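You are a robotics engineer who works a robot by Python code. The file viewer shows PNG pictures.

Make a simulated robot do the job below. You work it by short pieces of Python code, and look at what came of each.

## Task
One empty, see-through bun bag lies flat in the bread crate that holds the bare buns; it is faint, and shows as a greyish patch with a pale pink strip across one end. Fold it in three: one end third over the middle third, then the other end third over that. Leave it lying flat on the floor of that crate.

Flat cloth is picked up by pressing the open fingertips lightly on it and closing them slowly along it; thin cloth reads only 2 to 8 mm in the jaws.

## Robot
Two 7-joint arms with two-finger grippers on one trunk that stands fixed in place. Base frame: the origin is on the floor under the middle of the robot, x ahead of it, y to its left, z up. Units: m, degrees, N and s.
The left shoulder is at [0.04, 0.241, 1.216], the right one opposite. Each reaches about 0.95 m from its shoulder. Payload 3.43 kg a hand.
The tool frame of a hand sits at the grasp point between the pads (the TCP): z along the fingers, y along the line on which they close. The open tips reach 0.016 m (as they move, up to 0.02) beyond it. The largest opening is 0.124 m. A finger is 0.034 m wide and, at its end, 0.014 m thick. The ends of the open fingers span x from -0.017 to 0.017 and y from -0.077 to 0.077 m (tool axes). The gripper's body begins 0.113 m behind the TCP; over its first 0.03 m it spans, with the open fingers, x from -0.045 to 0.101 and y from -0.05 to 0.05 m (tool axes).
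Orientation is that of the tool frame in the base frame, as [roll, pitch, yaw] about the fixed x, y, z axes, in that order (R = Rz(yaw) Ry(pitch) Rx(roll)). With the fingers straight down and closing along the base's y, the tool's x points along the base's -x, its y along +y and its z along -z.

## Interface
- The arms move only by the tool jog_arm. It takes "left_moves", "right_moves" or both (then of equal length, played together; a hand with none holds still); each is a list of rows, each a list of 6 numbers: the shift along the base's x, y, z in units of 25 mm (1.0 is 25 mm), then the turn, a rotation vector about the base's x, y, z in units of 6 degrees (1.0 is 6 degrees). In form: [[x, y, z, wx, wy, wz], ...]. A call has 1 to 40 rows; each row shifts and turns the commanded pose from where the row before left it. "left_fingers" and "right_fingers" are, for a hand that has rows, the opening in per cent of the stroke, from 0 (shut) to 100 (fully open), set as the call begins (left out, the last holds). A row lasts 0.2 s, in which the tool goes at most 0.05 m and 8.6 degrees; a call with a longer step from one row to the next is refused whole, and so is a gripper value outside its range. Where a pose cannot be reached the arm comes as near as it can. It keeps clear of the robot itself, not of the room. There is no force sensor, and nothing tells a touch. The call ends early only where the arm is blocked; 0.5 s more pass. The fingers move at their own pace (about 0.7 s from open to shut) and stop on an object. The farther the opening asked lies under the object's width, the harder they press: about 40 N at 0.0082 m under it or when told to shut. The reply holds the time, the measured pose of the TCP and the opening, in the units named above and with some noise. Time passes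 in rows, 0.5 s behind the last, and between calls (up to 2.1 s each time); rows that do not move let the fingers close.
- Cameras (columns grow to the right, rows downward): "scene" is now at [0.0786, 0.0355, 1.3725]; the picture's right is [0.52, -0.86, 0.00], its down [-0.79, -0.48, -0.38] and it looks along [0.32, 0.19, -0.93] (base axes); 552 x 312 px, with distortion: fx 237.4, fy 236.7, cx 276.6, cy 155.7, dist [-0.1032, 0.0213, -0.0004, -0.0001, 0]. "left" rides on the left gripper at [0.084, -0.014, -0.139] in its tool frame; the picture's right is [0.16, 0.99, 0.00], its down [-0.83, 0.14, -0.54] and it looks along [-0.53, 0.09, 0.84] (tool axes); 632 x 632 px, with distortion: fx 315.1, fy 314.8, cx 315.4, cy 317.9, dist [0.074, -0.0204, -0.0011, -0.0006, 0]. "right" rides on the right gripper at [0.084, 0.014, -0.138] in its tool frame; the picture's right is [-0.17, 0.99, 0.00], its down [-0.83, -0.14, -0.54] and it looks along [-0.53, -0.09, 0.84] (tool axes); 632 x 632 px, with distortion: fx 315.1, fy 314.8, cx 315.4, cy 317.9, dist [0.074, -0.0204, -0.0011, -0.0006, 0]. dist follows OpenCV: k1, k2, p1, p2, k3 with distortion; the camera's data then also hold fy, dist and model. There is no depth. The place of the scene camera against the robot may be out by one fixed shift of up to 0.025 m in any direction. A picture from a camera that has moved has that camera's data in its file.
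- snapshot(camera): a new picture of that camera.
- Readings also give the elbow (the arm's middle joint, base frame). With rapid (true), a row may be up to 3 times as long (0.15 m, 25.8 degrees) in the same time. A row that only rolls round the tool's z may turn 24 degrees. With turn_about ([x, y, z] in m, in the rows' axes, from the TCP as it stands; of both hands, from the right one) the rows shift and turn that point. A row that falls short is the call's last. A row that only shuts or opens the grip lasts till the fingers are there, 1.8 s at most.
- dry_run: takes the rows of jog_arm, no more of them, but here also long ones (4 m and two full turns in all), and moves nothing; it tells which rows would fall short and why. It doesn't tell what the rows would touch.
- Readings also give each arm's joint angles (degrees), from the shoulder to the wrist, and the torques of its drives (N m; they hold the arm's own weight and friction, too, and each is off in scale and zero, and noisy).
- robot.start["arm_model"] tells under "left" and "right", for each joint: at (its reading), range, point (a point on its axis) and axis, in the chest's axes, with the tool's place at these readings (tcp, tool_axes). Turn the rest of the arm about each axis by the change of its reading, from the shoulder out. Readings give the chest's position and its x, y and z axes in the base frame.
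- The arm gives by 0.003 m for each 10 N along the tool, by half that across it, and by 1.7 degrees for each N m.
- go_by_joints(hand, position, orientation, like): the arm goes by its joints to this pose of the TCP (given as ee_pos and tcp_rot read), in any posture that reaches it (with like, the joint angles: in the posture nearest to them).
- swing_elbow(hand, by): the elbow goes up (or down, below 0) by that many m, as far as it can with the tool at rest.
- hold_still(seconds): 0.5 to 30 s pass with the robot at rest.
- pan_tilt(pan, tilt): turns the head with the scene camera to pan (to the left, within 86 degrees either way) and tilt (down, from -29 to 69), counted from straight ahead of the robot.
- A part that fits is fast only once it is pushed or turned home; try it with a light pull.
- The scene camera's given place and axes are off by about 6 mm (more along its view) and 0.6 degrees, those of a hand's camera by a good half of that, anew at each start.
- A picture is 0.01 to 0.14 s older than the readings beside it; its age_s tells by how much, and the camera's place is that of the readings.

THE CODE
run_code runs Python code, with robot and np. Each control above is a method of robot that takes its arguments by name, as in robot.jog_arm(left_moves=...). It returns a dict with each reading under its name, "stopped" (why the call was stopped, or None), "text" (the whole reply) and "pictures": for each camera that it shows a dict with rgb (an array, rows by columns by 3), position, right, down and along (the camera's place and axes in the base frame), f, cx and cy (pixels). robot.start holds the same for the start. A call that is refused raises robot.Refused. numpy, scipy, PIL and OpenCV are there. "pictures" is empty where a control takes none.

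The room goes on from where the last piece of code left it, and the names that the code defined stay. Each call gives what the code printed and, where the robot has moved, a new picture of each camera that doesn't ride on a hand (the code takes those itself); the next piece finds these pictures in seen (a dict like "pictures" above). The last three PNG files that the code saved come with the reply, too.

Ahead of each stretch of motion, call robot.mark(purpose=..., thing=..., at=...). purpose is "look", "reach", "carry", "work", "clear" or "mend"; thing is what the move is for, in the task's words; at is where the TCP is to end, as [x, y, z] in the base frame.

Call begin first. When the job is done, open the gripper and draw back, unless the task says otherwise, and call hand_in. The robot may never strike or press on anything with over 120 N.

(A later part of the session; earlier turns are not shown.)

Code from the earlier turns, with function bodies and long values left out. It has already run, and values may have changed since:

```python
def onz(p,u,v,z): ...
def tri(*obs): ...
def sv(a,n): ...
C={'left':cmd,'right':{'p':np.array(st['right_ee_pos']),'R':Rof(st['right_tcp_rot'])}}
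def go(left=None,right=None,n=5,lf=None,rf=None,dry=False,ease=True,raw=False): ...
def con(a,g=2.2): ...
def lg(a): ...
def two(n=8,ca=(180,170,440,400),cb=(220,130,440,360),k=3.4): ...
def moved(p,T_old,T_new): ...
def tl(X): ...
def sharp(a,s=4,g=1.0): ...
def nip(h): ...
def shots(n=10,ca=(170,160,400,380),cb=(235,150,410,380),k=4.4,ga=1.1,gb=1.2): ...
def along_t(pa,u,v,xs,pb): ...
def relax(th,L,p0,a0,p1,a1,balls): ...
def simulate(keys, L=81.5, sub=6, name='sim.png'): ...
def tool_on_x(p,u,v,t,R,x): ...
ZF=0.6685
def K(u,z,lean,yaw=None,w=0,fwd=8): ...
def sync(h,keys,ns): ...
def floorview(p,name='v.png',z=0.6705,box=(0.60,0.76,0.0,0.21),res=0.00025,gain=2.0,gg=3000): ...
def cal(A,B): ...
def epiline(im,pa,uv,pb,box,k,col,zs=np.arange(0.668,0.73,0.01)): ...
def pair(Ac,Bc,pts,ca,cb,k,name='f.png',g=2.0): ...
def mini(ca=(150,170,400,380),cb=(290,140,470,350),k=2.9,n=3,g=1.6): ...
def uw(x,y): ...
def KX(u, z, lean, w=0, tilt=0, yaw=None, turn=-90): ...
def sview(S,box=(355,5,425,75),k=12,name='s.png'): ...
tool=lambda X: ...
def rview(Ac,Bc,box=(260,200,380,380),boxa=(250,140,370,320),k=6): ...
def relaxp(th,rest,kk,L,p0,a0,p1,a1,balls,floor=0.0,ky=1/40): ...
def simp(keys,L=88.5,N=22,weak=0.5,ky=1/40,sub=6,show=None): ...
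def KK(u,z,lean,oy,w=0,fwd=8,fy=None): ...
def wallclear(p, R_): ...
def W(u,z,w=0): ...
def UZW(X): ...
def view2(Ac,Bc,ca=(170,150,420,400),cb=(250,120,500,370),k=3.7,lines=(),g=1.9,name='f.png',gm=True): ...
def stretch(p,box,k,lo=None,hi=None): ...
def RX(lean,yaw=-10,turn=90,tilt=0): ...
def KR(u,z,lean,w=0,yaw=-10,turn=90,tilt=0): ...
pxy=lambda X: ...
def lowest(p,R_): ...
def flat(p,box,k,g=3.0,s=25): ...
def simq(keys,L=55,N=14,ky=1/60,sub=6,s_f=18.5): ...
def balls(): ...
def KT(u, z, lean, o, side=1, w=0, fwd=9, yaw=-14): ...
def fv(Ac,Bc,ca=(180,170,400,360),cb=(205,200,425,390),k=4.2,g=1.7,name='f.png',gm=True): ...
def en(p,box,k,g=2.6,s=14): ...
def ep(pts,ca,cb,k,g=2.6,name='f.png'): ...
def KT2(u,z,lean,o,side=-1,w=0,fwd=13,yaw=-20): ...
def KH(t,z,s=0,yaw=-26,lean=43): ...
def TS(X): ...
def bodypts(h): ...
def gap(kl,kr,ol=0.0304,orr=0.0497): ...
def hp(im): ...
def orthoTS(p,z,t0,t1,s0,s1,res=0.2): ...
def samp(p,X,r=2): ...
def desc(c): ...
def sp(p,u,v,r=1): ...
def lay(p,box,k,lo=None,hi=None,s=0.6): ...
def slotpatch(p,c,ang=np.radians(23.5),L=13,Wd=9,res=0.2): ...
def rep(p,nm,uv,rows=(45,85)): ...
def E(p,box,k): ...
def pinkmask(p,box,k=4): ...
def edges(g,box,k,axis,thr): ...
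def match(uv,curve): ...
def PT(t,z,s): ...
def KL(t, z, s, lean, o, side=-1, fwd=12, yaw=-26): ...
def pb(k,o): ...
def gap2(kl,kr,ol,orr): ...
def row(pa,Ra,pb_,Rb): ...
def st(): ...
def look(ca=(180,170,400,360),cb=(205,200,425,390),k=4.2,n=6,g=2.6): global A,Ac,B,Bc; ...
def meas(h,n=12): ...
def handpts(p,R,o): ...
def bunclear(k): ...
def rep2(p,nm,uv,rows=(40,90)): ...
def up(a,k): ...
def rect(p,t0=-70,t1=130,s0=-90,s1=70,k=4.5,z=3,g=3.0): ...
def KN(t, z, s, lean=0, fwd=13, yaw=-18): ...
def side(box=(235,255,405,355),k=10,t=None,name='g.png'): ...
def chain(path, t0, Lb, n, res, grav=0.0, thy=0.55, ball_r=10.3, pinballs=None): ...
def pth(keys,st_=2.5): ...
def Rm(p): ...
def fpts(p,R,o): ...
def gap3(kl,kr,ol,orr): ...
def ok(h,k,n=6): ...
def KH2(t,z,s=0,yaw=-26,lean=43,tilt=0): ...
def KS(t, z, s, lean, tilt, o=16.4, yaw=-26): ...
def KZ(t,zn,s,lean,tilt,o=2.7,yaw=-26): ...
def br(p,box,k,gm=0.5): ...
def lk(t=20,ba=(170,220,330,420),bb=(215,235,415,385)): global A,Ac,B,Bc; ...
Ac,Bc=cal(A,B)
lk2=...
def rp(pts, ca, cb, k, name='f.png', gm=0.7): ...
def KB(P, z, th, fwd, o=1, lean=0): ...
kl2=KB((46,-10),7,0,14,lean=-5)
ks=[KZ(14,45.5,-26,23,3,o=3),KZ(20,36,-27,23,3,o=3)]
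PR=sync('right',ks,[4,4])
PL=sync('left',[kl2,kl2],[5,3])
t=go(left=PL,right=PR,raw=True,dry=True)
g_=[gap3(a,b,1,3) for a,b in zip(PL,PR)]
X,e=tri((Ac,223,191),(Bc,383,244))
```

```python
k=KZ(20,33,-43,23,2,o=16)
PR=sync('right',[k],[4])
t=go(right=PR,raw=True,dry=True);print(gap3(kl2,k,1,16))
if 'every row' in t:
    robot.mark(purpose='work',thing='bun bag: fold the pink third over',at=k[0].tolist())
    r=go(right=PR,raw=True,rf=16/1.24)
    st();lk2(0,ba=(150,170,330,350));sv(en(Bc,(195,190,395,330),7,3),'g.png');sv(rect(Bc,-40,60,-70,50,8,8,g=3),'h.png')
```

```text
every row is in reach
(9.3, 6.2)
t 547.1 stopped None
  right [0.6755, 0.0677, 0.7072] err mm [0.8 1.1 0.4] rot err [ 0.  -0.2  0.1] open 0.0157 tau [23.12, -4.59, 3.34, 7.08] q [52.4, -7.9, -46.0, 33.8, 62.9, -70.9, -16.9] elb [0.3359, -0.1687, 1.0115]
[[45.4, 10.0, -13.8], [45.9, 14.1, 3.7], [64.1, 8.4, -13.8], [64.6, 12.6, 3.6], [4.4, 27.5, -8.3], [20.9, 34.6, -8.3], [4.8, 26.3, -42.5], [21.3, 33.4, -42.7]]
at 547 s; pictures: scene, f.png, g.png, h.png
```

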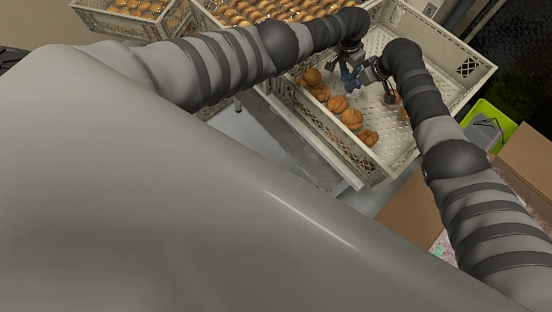

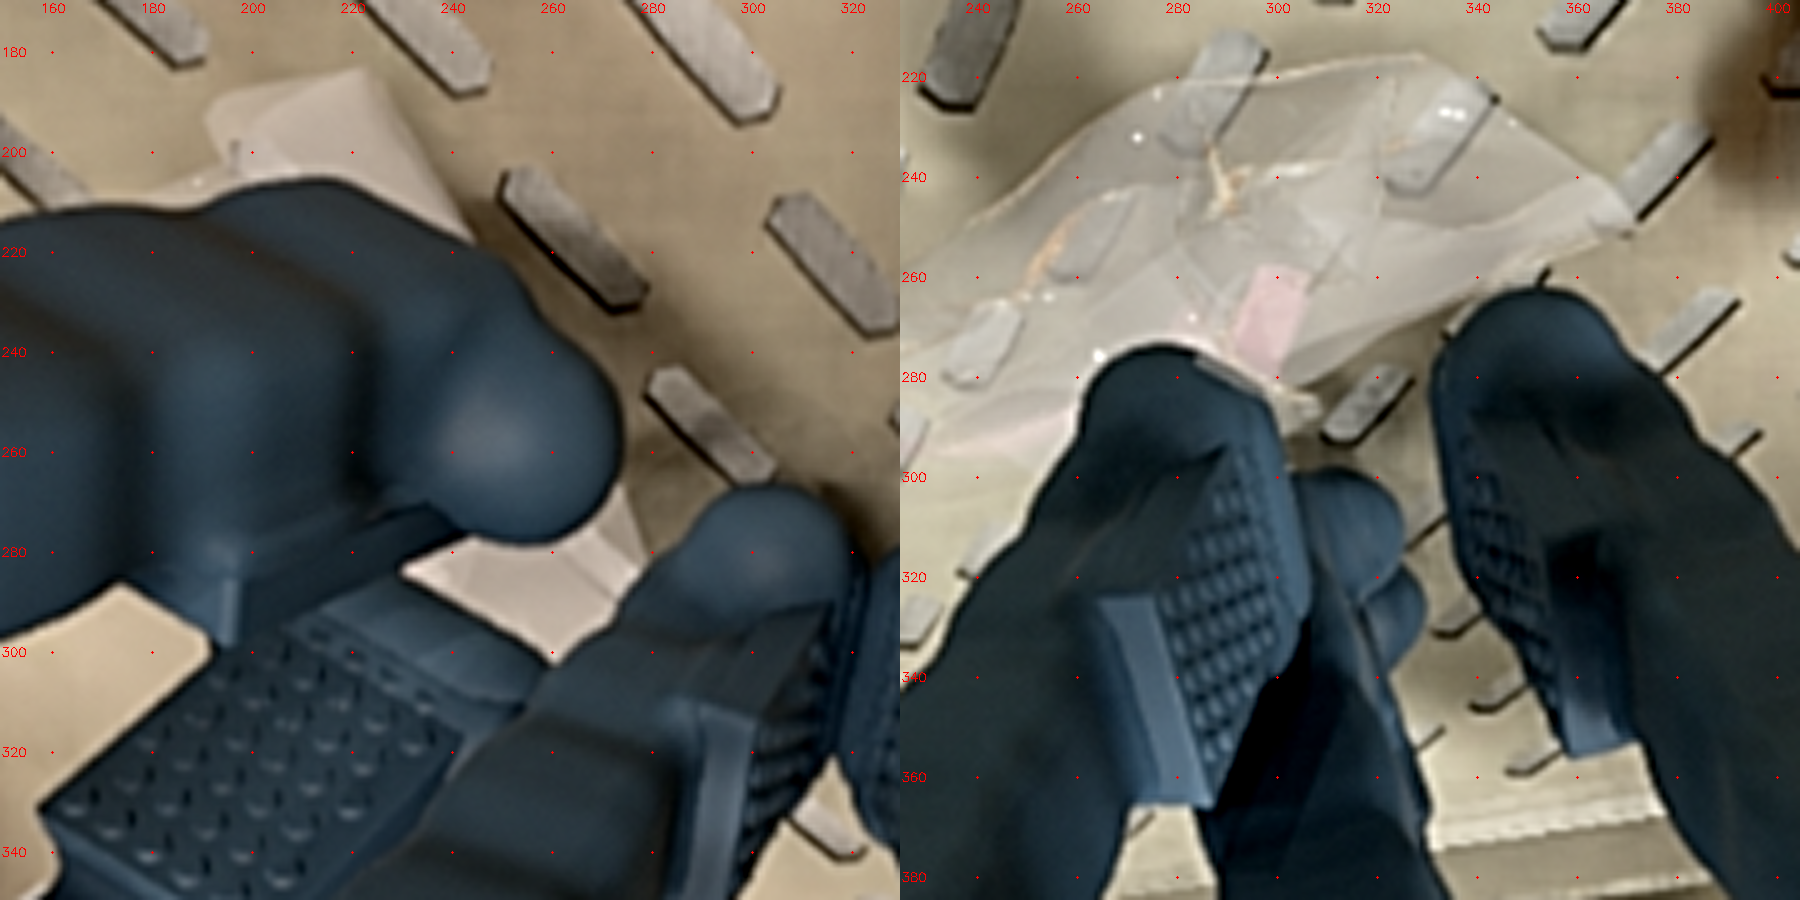

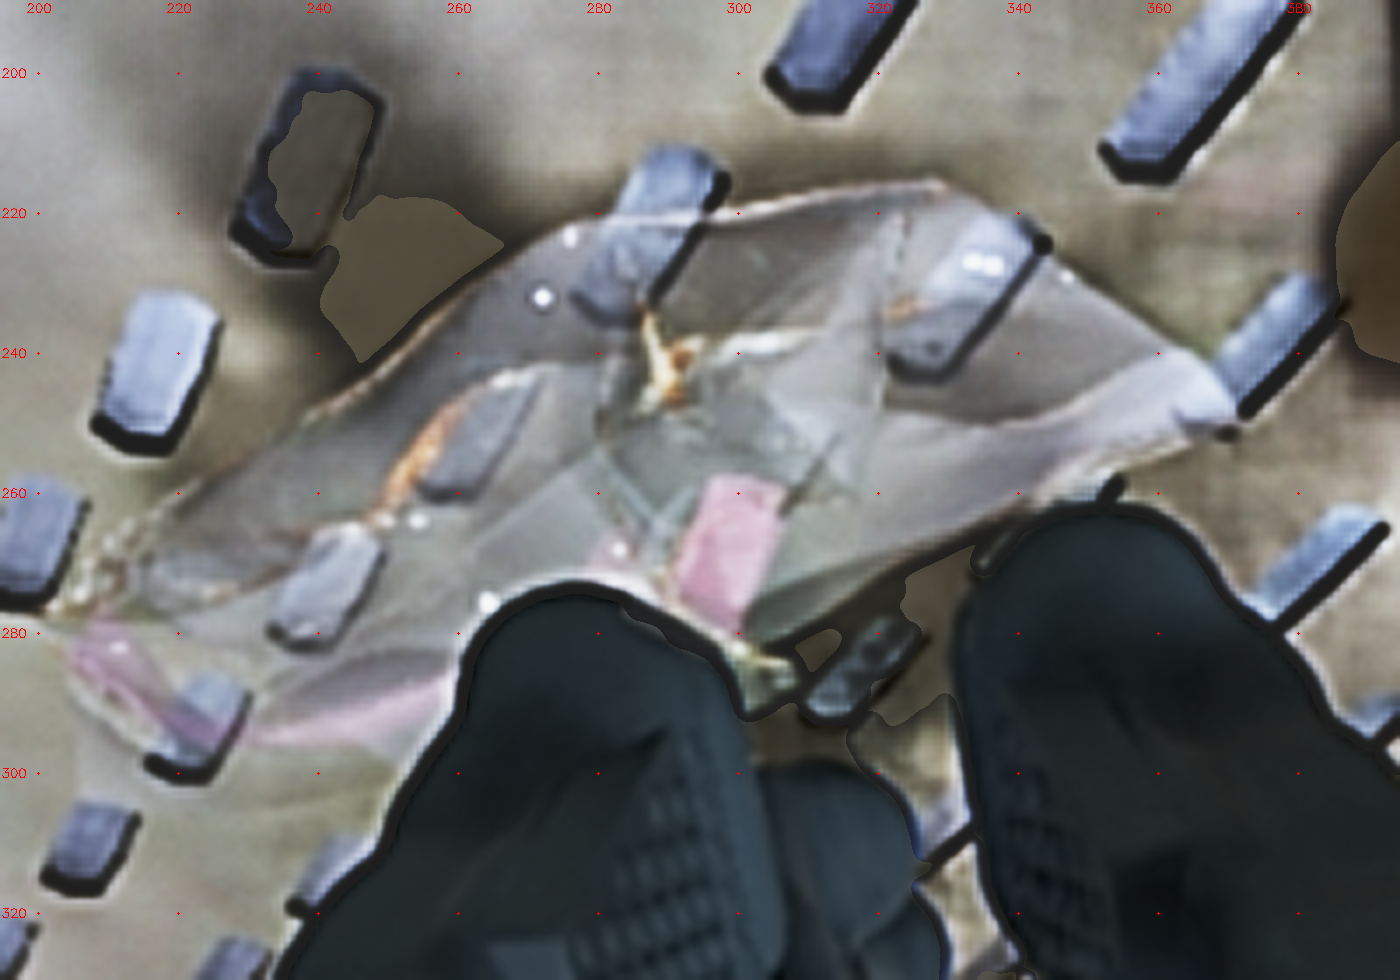

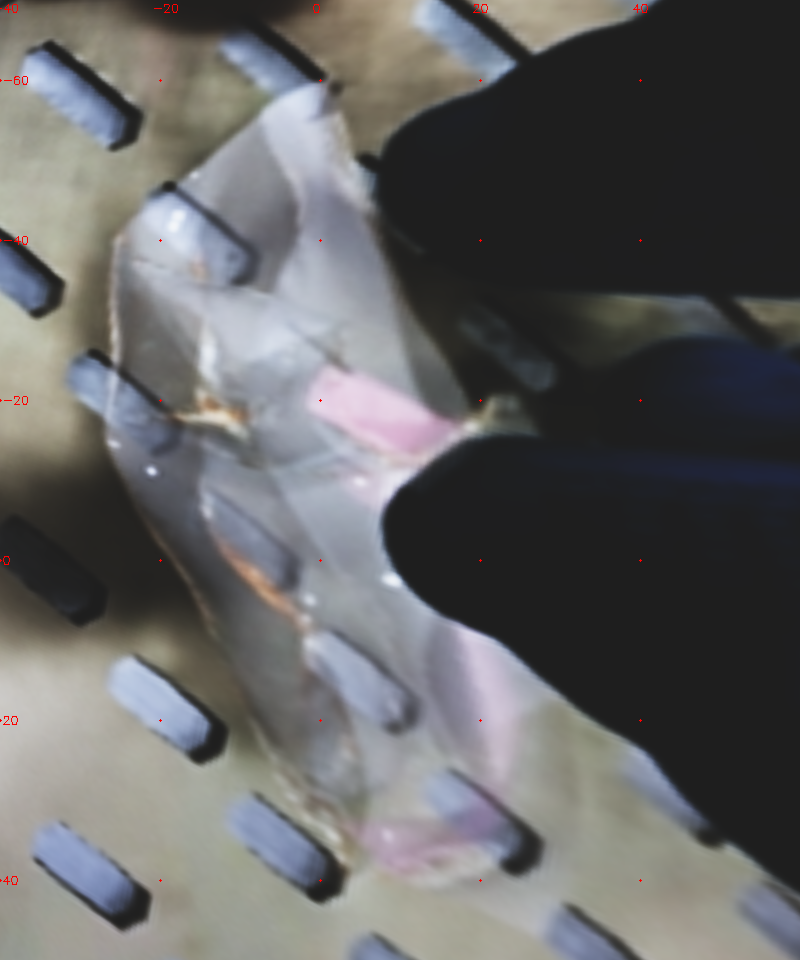

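```python
for uv in [(222,184),(243,216),(274,268),(279,280)]: print(uv,TS(onz(Ac,*uv,ZF+0.004)))
kr=(C['right']['p'],C['right']['R'])
for P in [(40,10),(42,12),(38,14)]:
    for fw,ln,th in [(17,-5,0),(20,-5,0),(23,-5,0),(20,-8,0),(20,-3,10)]:
        k=KB(P,4,th,fw,lean=ln);print(P,fw,ln,th,ok('left',k),gap3(k,kr,1,16),wallclear(*k))
```

```text
(222, 184) [  2.8   4.  -54. ]
(243, 216) [ 11.5   4.  -41.4]
(274, 268) [ 27.4   4.  -15.7]
(279, 280) [30.6  4.  -8.5]
(40, 10) 17 -5 0 False (4.4, 3.9) (28, 262)
(40, 10) 20 -5 0 True (4.0, 1.9) (28, 263)
(40, 10) 23 -5 0 True (3.3, 1.5) (28, 263)
(40, 10) 20 -8 0 True (5.4, 8.0) (23, 270)
(40, 10) 20 -3 10 True (5.5, 3.4) (10, 257)
(42, 12) 17 -5 0 False (6.8, 3.1) (26, 264)
(42, 12) 20 -5 0 True (6.4, 2.6) (26, 264)
(42, 12) 23 -5 0 True (5.8, 4.0) (26, 265)
(42, 12) 20 -8 0 False (7.6, 10.1) (21, 271)
(42, 12) 20 -3 10 False (7.9, 5.0) (8, 259)
(38, 14) 17 -5 0 False (4.6, 2.0) (30, 260)
(38, 14) 20 -5 0 True (3.3, 3.0) (30, 260)
(38, 14) 23 -5 0 True (2.2, 3.5) (31, 261)
(38, 14) 20 -8 0 False (4.6, 7.0) (25, 267)
(38, 14) 20 -3 10 False (4.5, 4.8) (12, 255)
at 547 s; pictures: scene
```

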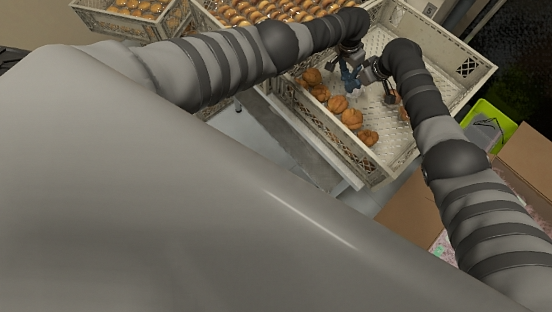

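```python
k1=KS(21.5,18,-45,24,2,o=16);k=KS(21.5,9.5,-46,25,2,o=16)
kl3=KB((50,-16),22,-4,15,lean=-4)
PR=sync('right',[k1,k],[3,3]);PL=sync('left',[kl3,kl3],[4,2])
t=go(left=PL,right=PR,raw=True,dry=True);g_=[gap3(a,b,1,16) for a,b in zip(PL,PR)];print(g_,wallclear(*kl3))
if 'every row' in t and min(x[1] for x in g_)>4:
    robot.mark(purpose='work',thing='bun bag: press the pink third down',at=k[0].tolist())
    r=go(left=PL,right=PR,raw=True)
    st();lk2(0,ba=(130,140,310,320));sv(en(Bc,(185,200,395,350),7,3),'g.png');sv(rect(Bc,-40,60,-70,50,8,6,g=3),'h.png')
```

```text
every row is in reach
[(9.5, 4.3), (9.7, 5.3), (10.2, 3.3), (9.8, 2.3), (10.2, 3.2), (10.5, 5.8)] (26, 271)
at 547 s; pictures: scene
```

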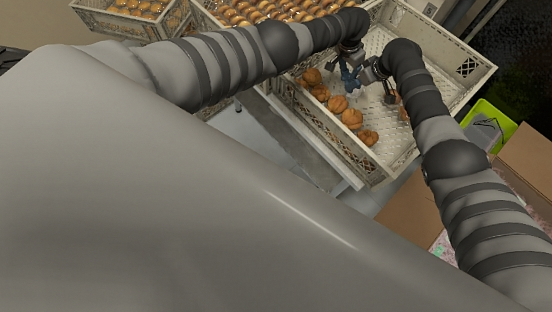

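```python
k1=KS(20.5,18,-45,26,2,o=16);k=KS(20.5,9.5,-46,28,2,o=16)
kl3=KB((51,-16),20,-2,15,lean=-6)
PR=sync('right',[k1,k],[3,3]);PL=sync('left',[kl3,kl3],[3,3])
t=go(left=PL,right=PR,raw=True,dry=True);g_=[gap3(a,b,1,16) for a,b in zip(PL,PR)];print(g_,wallclear(*kl3))
if 'every row' in t and min(x[1] for x in g_)>6:
    robot.mark(purpose='work',thing='bun bag: press the pink third down',at=k[0].tolist())
    r=go(left=PL,right=PR,raw=True)
    st();lk2(0,ba=(130,140,310,320));sv(en(Bc,(185,200,395,350),7,3),'g.png');sv(rect(Bc,-40,60,-70,50,8,6,g=3),'h.png')
```

```text
every row is in reach
[(10.8, 8.6), (12.1, 12.9), (12.5, 14.0), (12.1, 14.8), (11.8, 16.2), (12.0, 18.1)] (17, 277)
t 549.5 stopped None
  left [0.7083, 0.1088, 0.6998] err mm [-4.4  0.8  1.4] rot err [0.4 0.4 0.5] open 0.0002 tau [27.4, -0.26, 4.76, 8.02] q [53.8, 3.2, -40.6, 33.4, 63.7, -78.7, 15.8] elb [0.3505, 0.2416, 1.0183]
  right [0.6715, 0.0676, 0.691] err mm [-0.5 -0.4  0.3] rot err [ 0.1 -0.3 -0.1] open 0.0157 tau [22.38, -5.14, 2.8, 6.69] q [48.8, -5.9, -45.0, 36.6, 63.1, -65.1, -21.4] elb [0.3249, -0.1846, 0.9962]
[[49.9, 21.3, -20.3], [51.1, 25.8, -2.9], [68.6, 19.4, -21.1], [69.8, 23.9, -3.8], [3.5, 10.9, -11.9], [19.3, 19.4, -11.9], [4.1, 9.7, -46.1], [19.9, 18.2, -46.2]]
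at 549 s; pictures: scene, f.png, g.png, h.png
```

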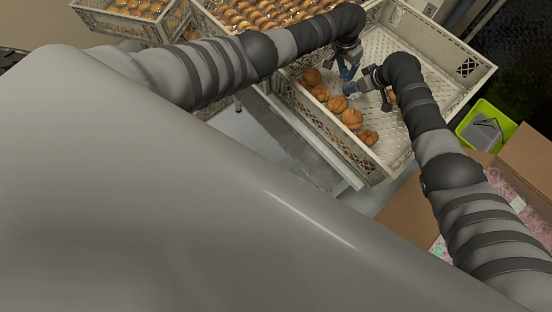

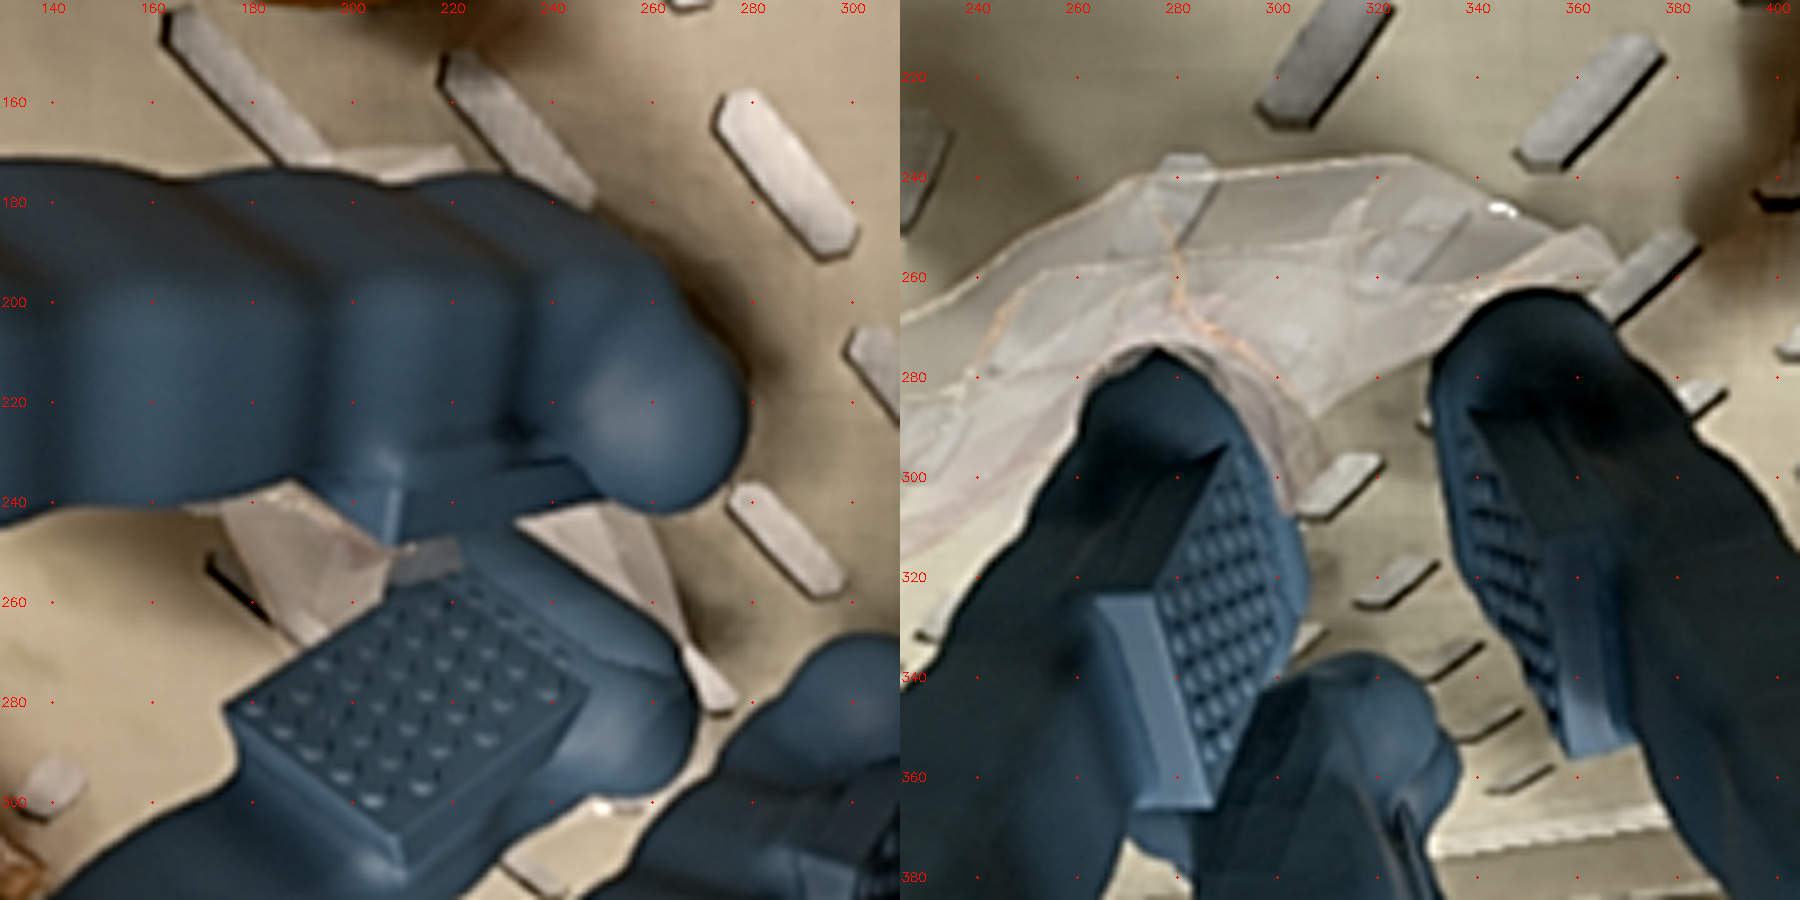

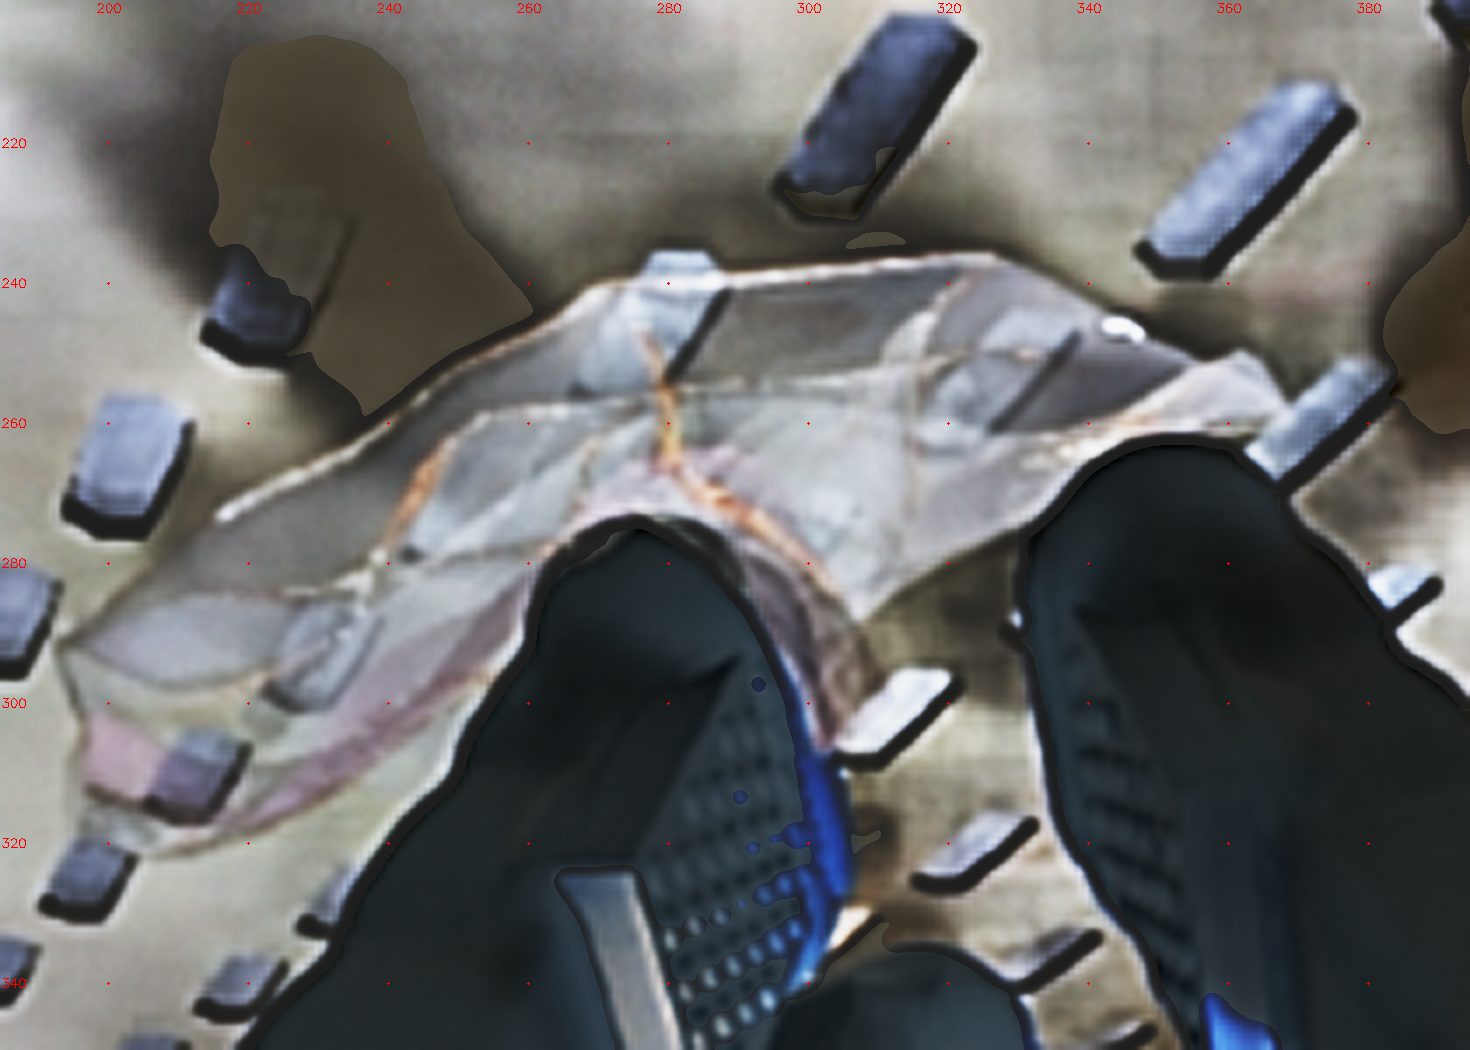

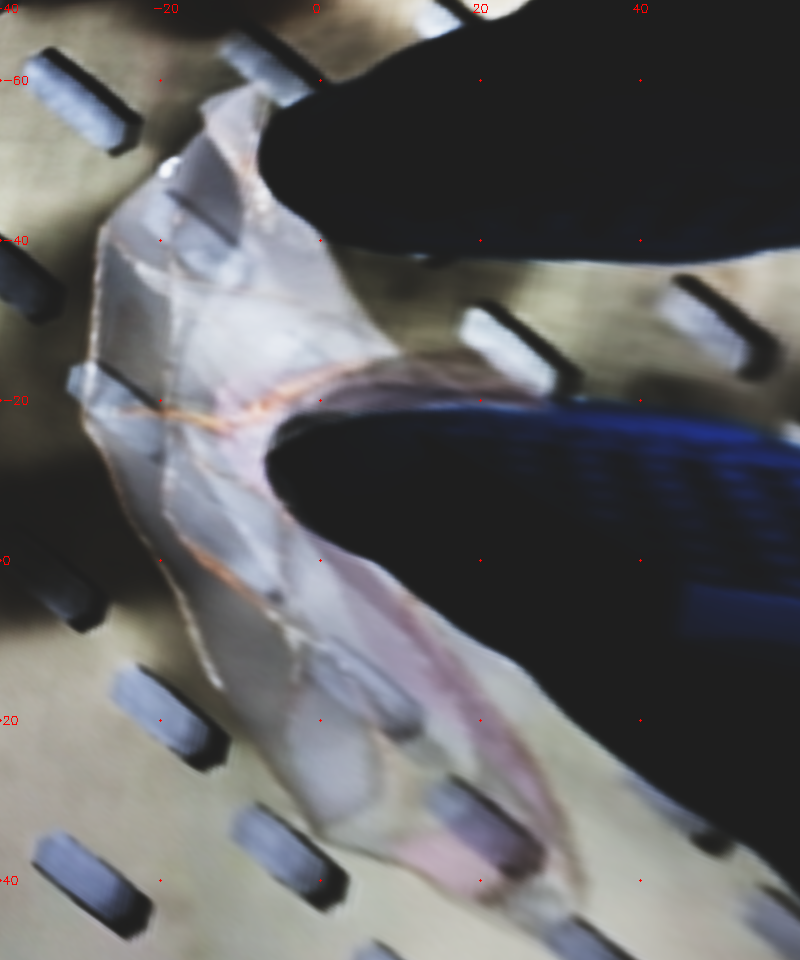

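```python
k1=KS(20,26,-46,28,2,o=16);k=KS(8,50,-42,28,2,o=16)
PR=sync('right',[k1,k],[4,4])
t=go(right=PR,raw=True,dry=True);print([gap3(kl3,b,1,16) for b in PR])
if 'every row' in t:
    robot.mark(purpose='work',thing='bun bag: take a new hold on the pink third',at=k[0].tolist())
    r=go(right=PR,raw=True)
    st();lk2(0,ba=(130,140,310,320));sv(en(Bc,(195,180,395,320),7,3),'g.png');sv(rect(Bc,-40,60,-70,50,8,6,g=3),'h.png')
```

```text
every row is in reach
[(11.9, 17.7), (12.5, 18.0), (13.1, 19.4), (13.8, 19.8), (15.3, 21.2), (18.7, 25.4), (23.1, 30.6), (28.1, 36.7)]
t 551.5 stopped None
  right [0.6691, 0.0566, 0.7322] err mm [-1.1  1.6  1. ] rot err [ 0.1 -0.3 -0.1] open 0.0157 tau [22.14, -3.54, 4.46, 7.66] q [47.2, -1.2, -44.3, 49.9, 64.4, -74.6, -12.8] elb [0.3227, -0.2141, 0.9816]
[[50.0, 21.2, -20.3], [51.2, 25.7, -2.9], [68.7, 19.3, -21.2], [69.9, 23.8, -3.8], [-7.5, 52.1, -9.1], [8.4, 60.6, -9.1], [-6.8, 50.9, -43.4], [9.1, 59.4, -43.4]]
at 552 s; pictures: scene, f.png, g.png, h.png
```

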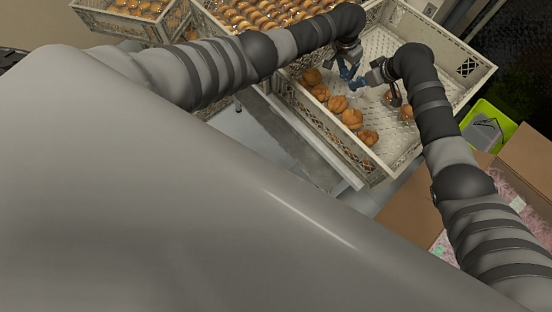

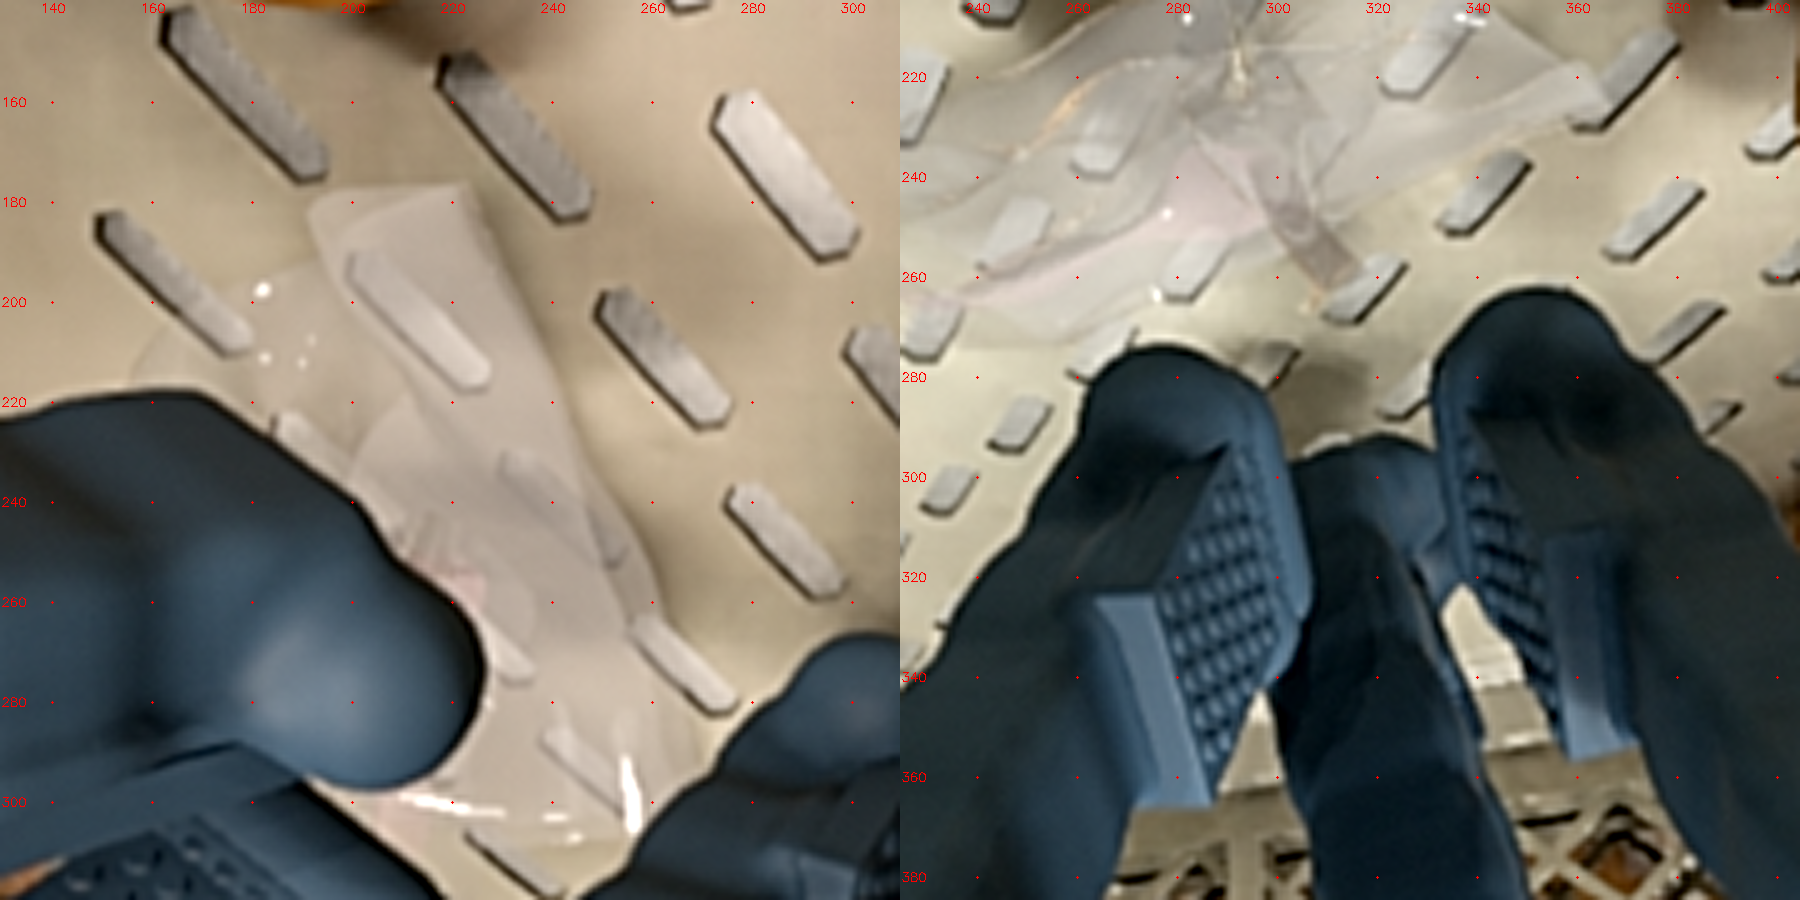

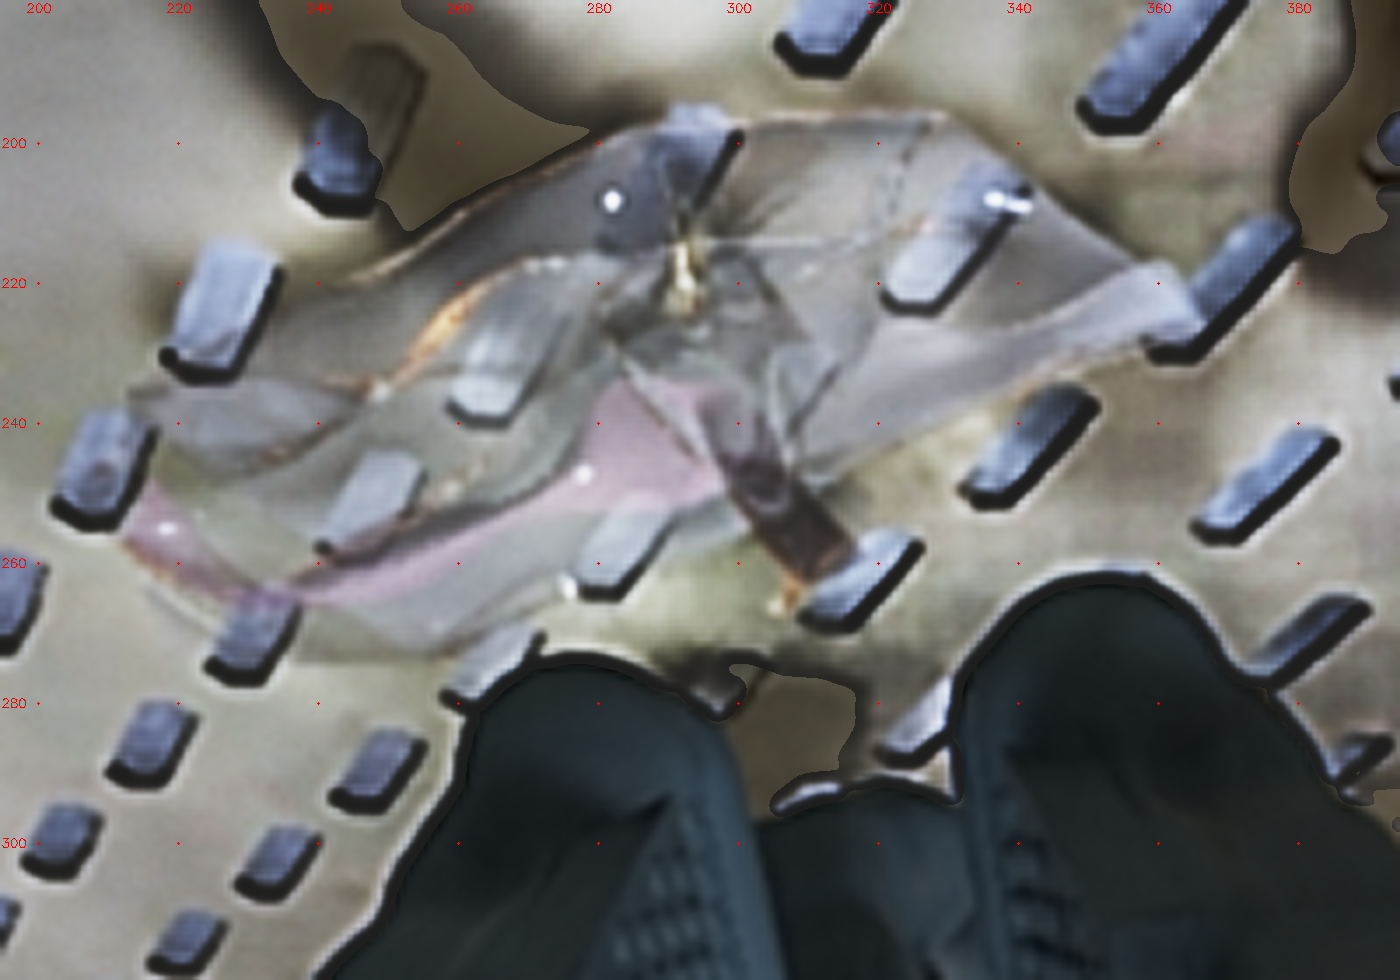

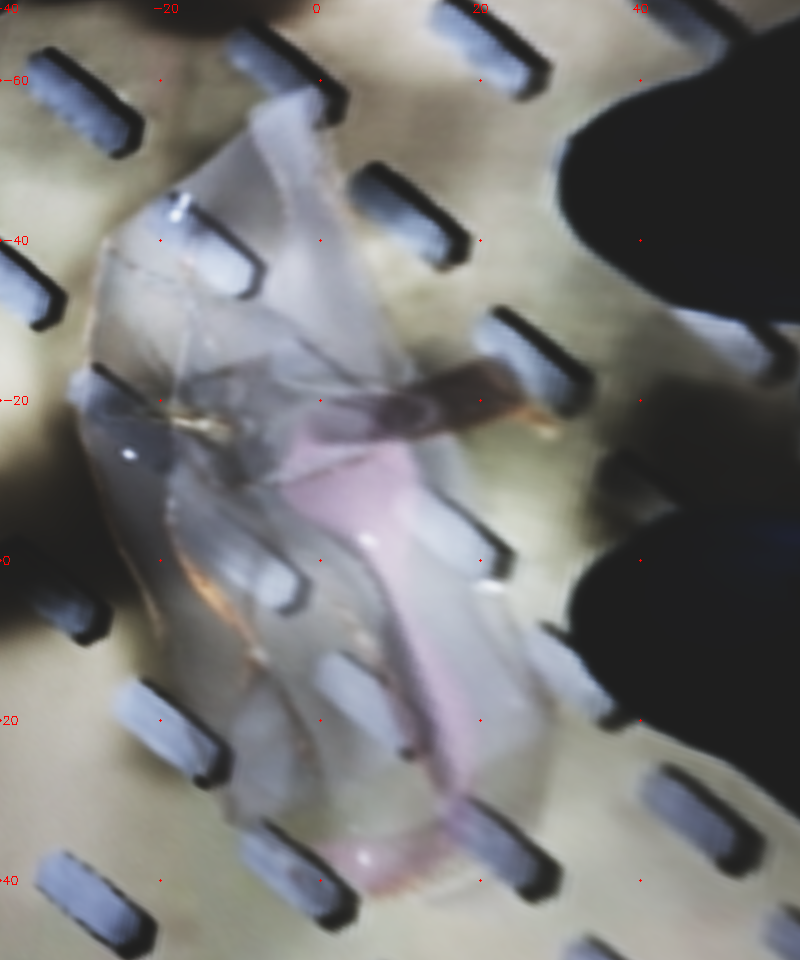

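```python
X,e=tri((Ac,221,256),(Bc,313,261));print(TS(X),e)
Bc0=Bc
k=KS(-24,42,-36,30,2,o=16)
PR=sync('right',[k],[6])
t=go(right=PR,raw=True,dry=True)
if 'every row' in t:
    robot.mark(purpose='reach',thing='bun bag: hinge of the second fold',at=k[0].tolist())
    r=go(right=PR,raw=True)
    st();lk2(0,ba=(130,160,310,340));sv(en(Bc,(215,215,395,330),7,3),'g.png');sv(en(Ac,(140,165,290,345),6,3),'h.png')
```

```text
[  6.1  21.5 -24.3] [array([-0.2, -1.5]), array([-0.8,  0.9])]
every row is in reach
t 553.2 stopped None
  right [0.6616, 0.0244, 0.7249] err mm [0.1 0.9 1.6] rot err [0.3 0.  0. ] open 0.0157 tau [21.65, -2.49, 4.66, 7.84] q [43.5, 3.8, -42.6, 56.4, 66.6, -74.6, -14.5] elb [0.3109, -0.2454, 0.963]
[[49.9, 21.2, -20.3], [51.1, 25.7, -2.9], [68.6, 19.3, -21.1], [69.8, 23.8, -3.8], [-39.2, 44.6, -1.9], [-23.7, 53.6, -1.8], [-38.6, 43.6, -36.2], [-23.1, 52.7, -36.1]]
at 553 s; pictures: scene, f.png, g.png, h.png
```

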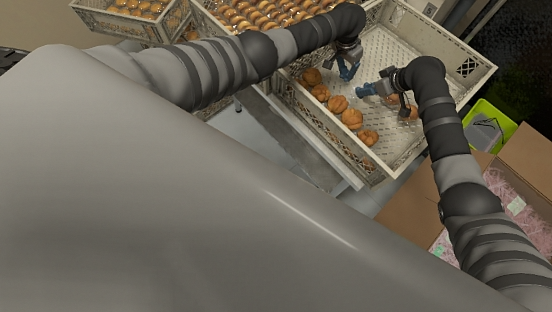

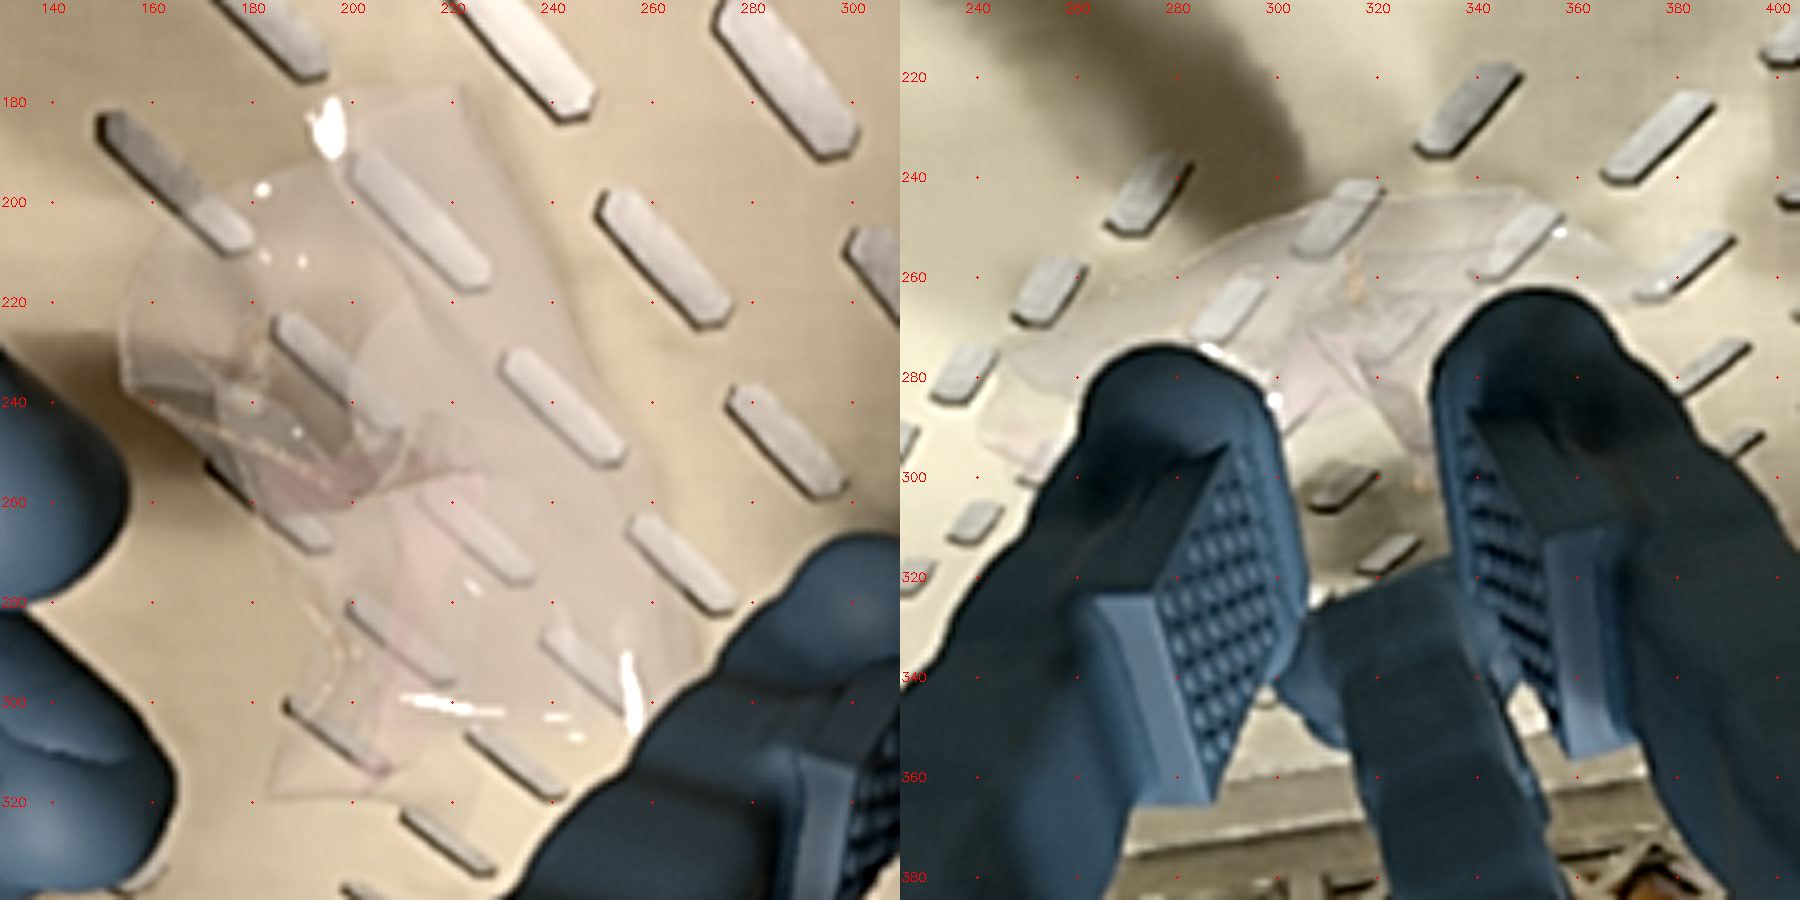

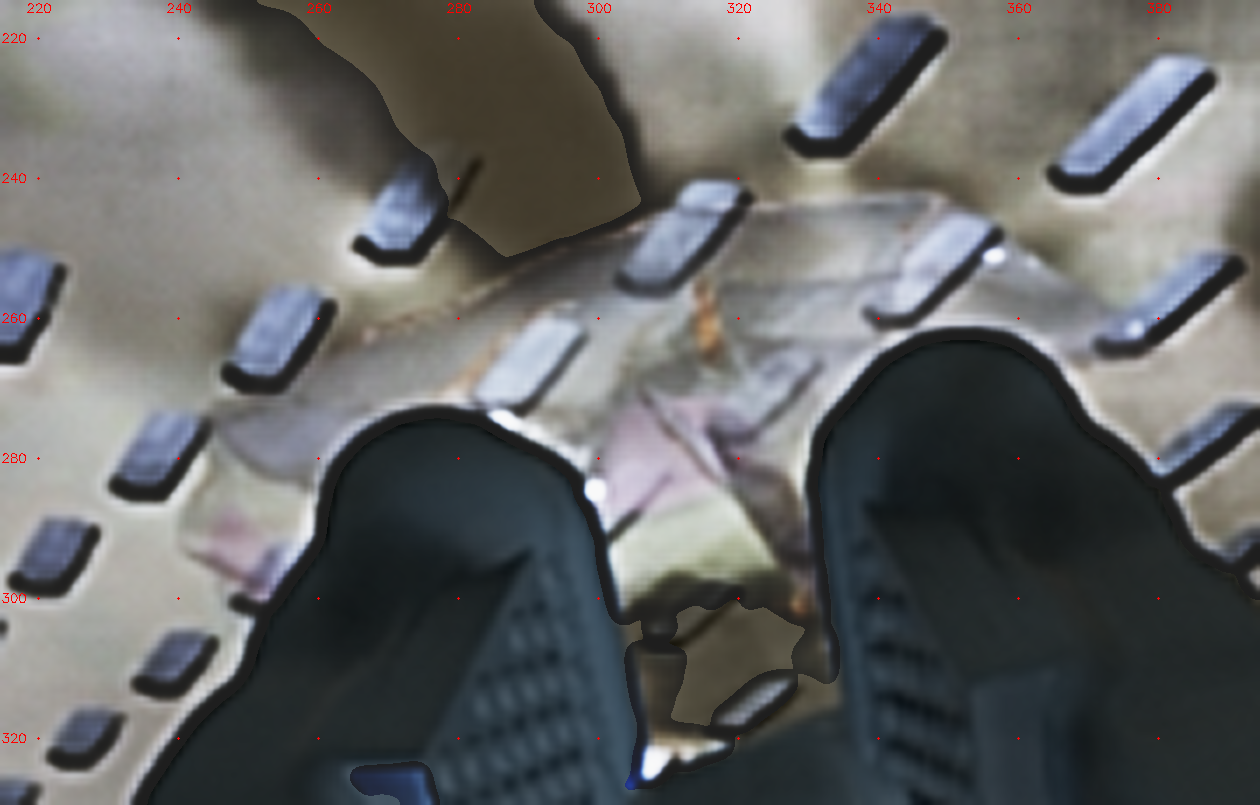

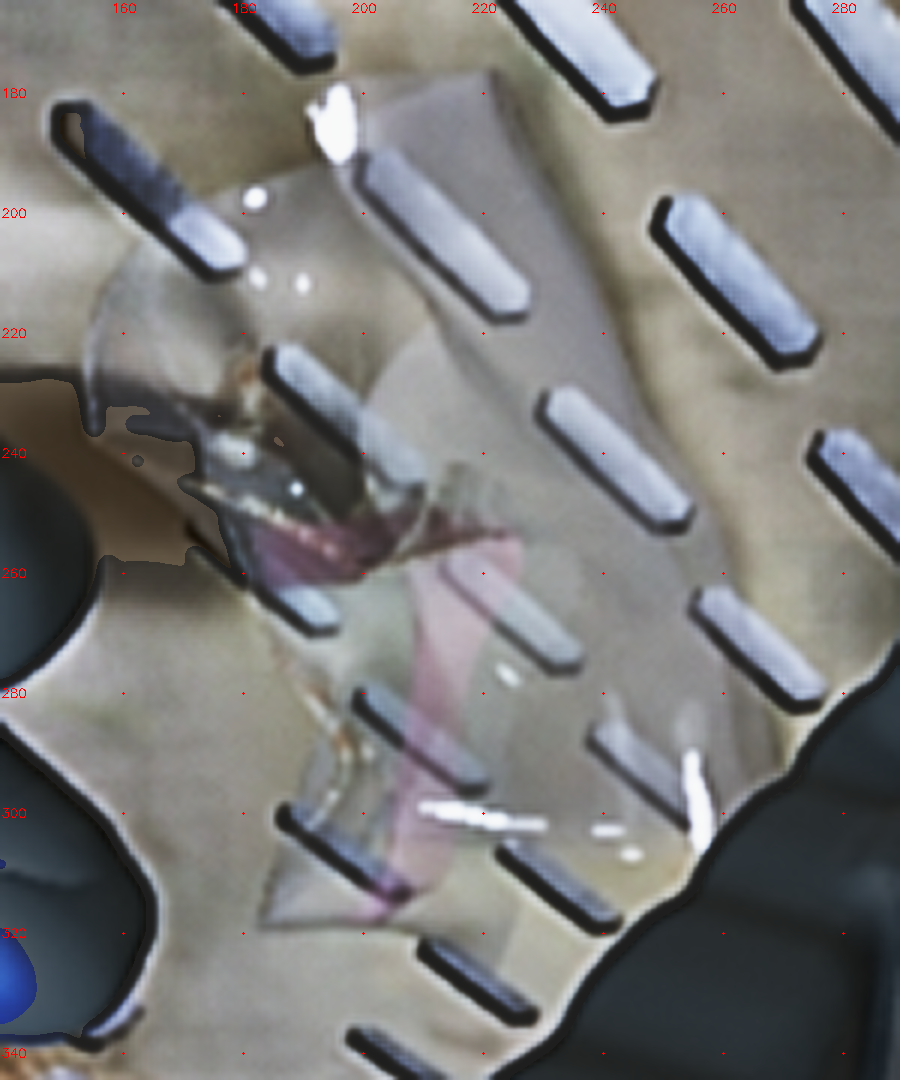

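```python
Bc1=Bc;Bc=Bc0
rp([(313,260),(287,243),(297,238),(260,260),(234,265),(214,253),(213,236),(288,197),(327,196),(256,273)],(140,165,280,335),(200,185,340,290),6.5)
Bc=Bc1
sv(rect(Ac,-40,60,-70,60,8,6,g=3),'h.png');sv(br(Ac,(145,205,245,330),9,1.0),'g.png')
```

```text
at 553 s; pictures: f.png, h.png, g.png
```

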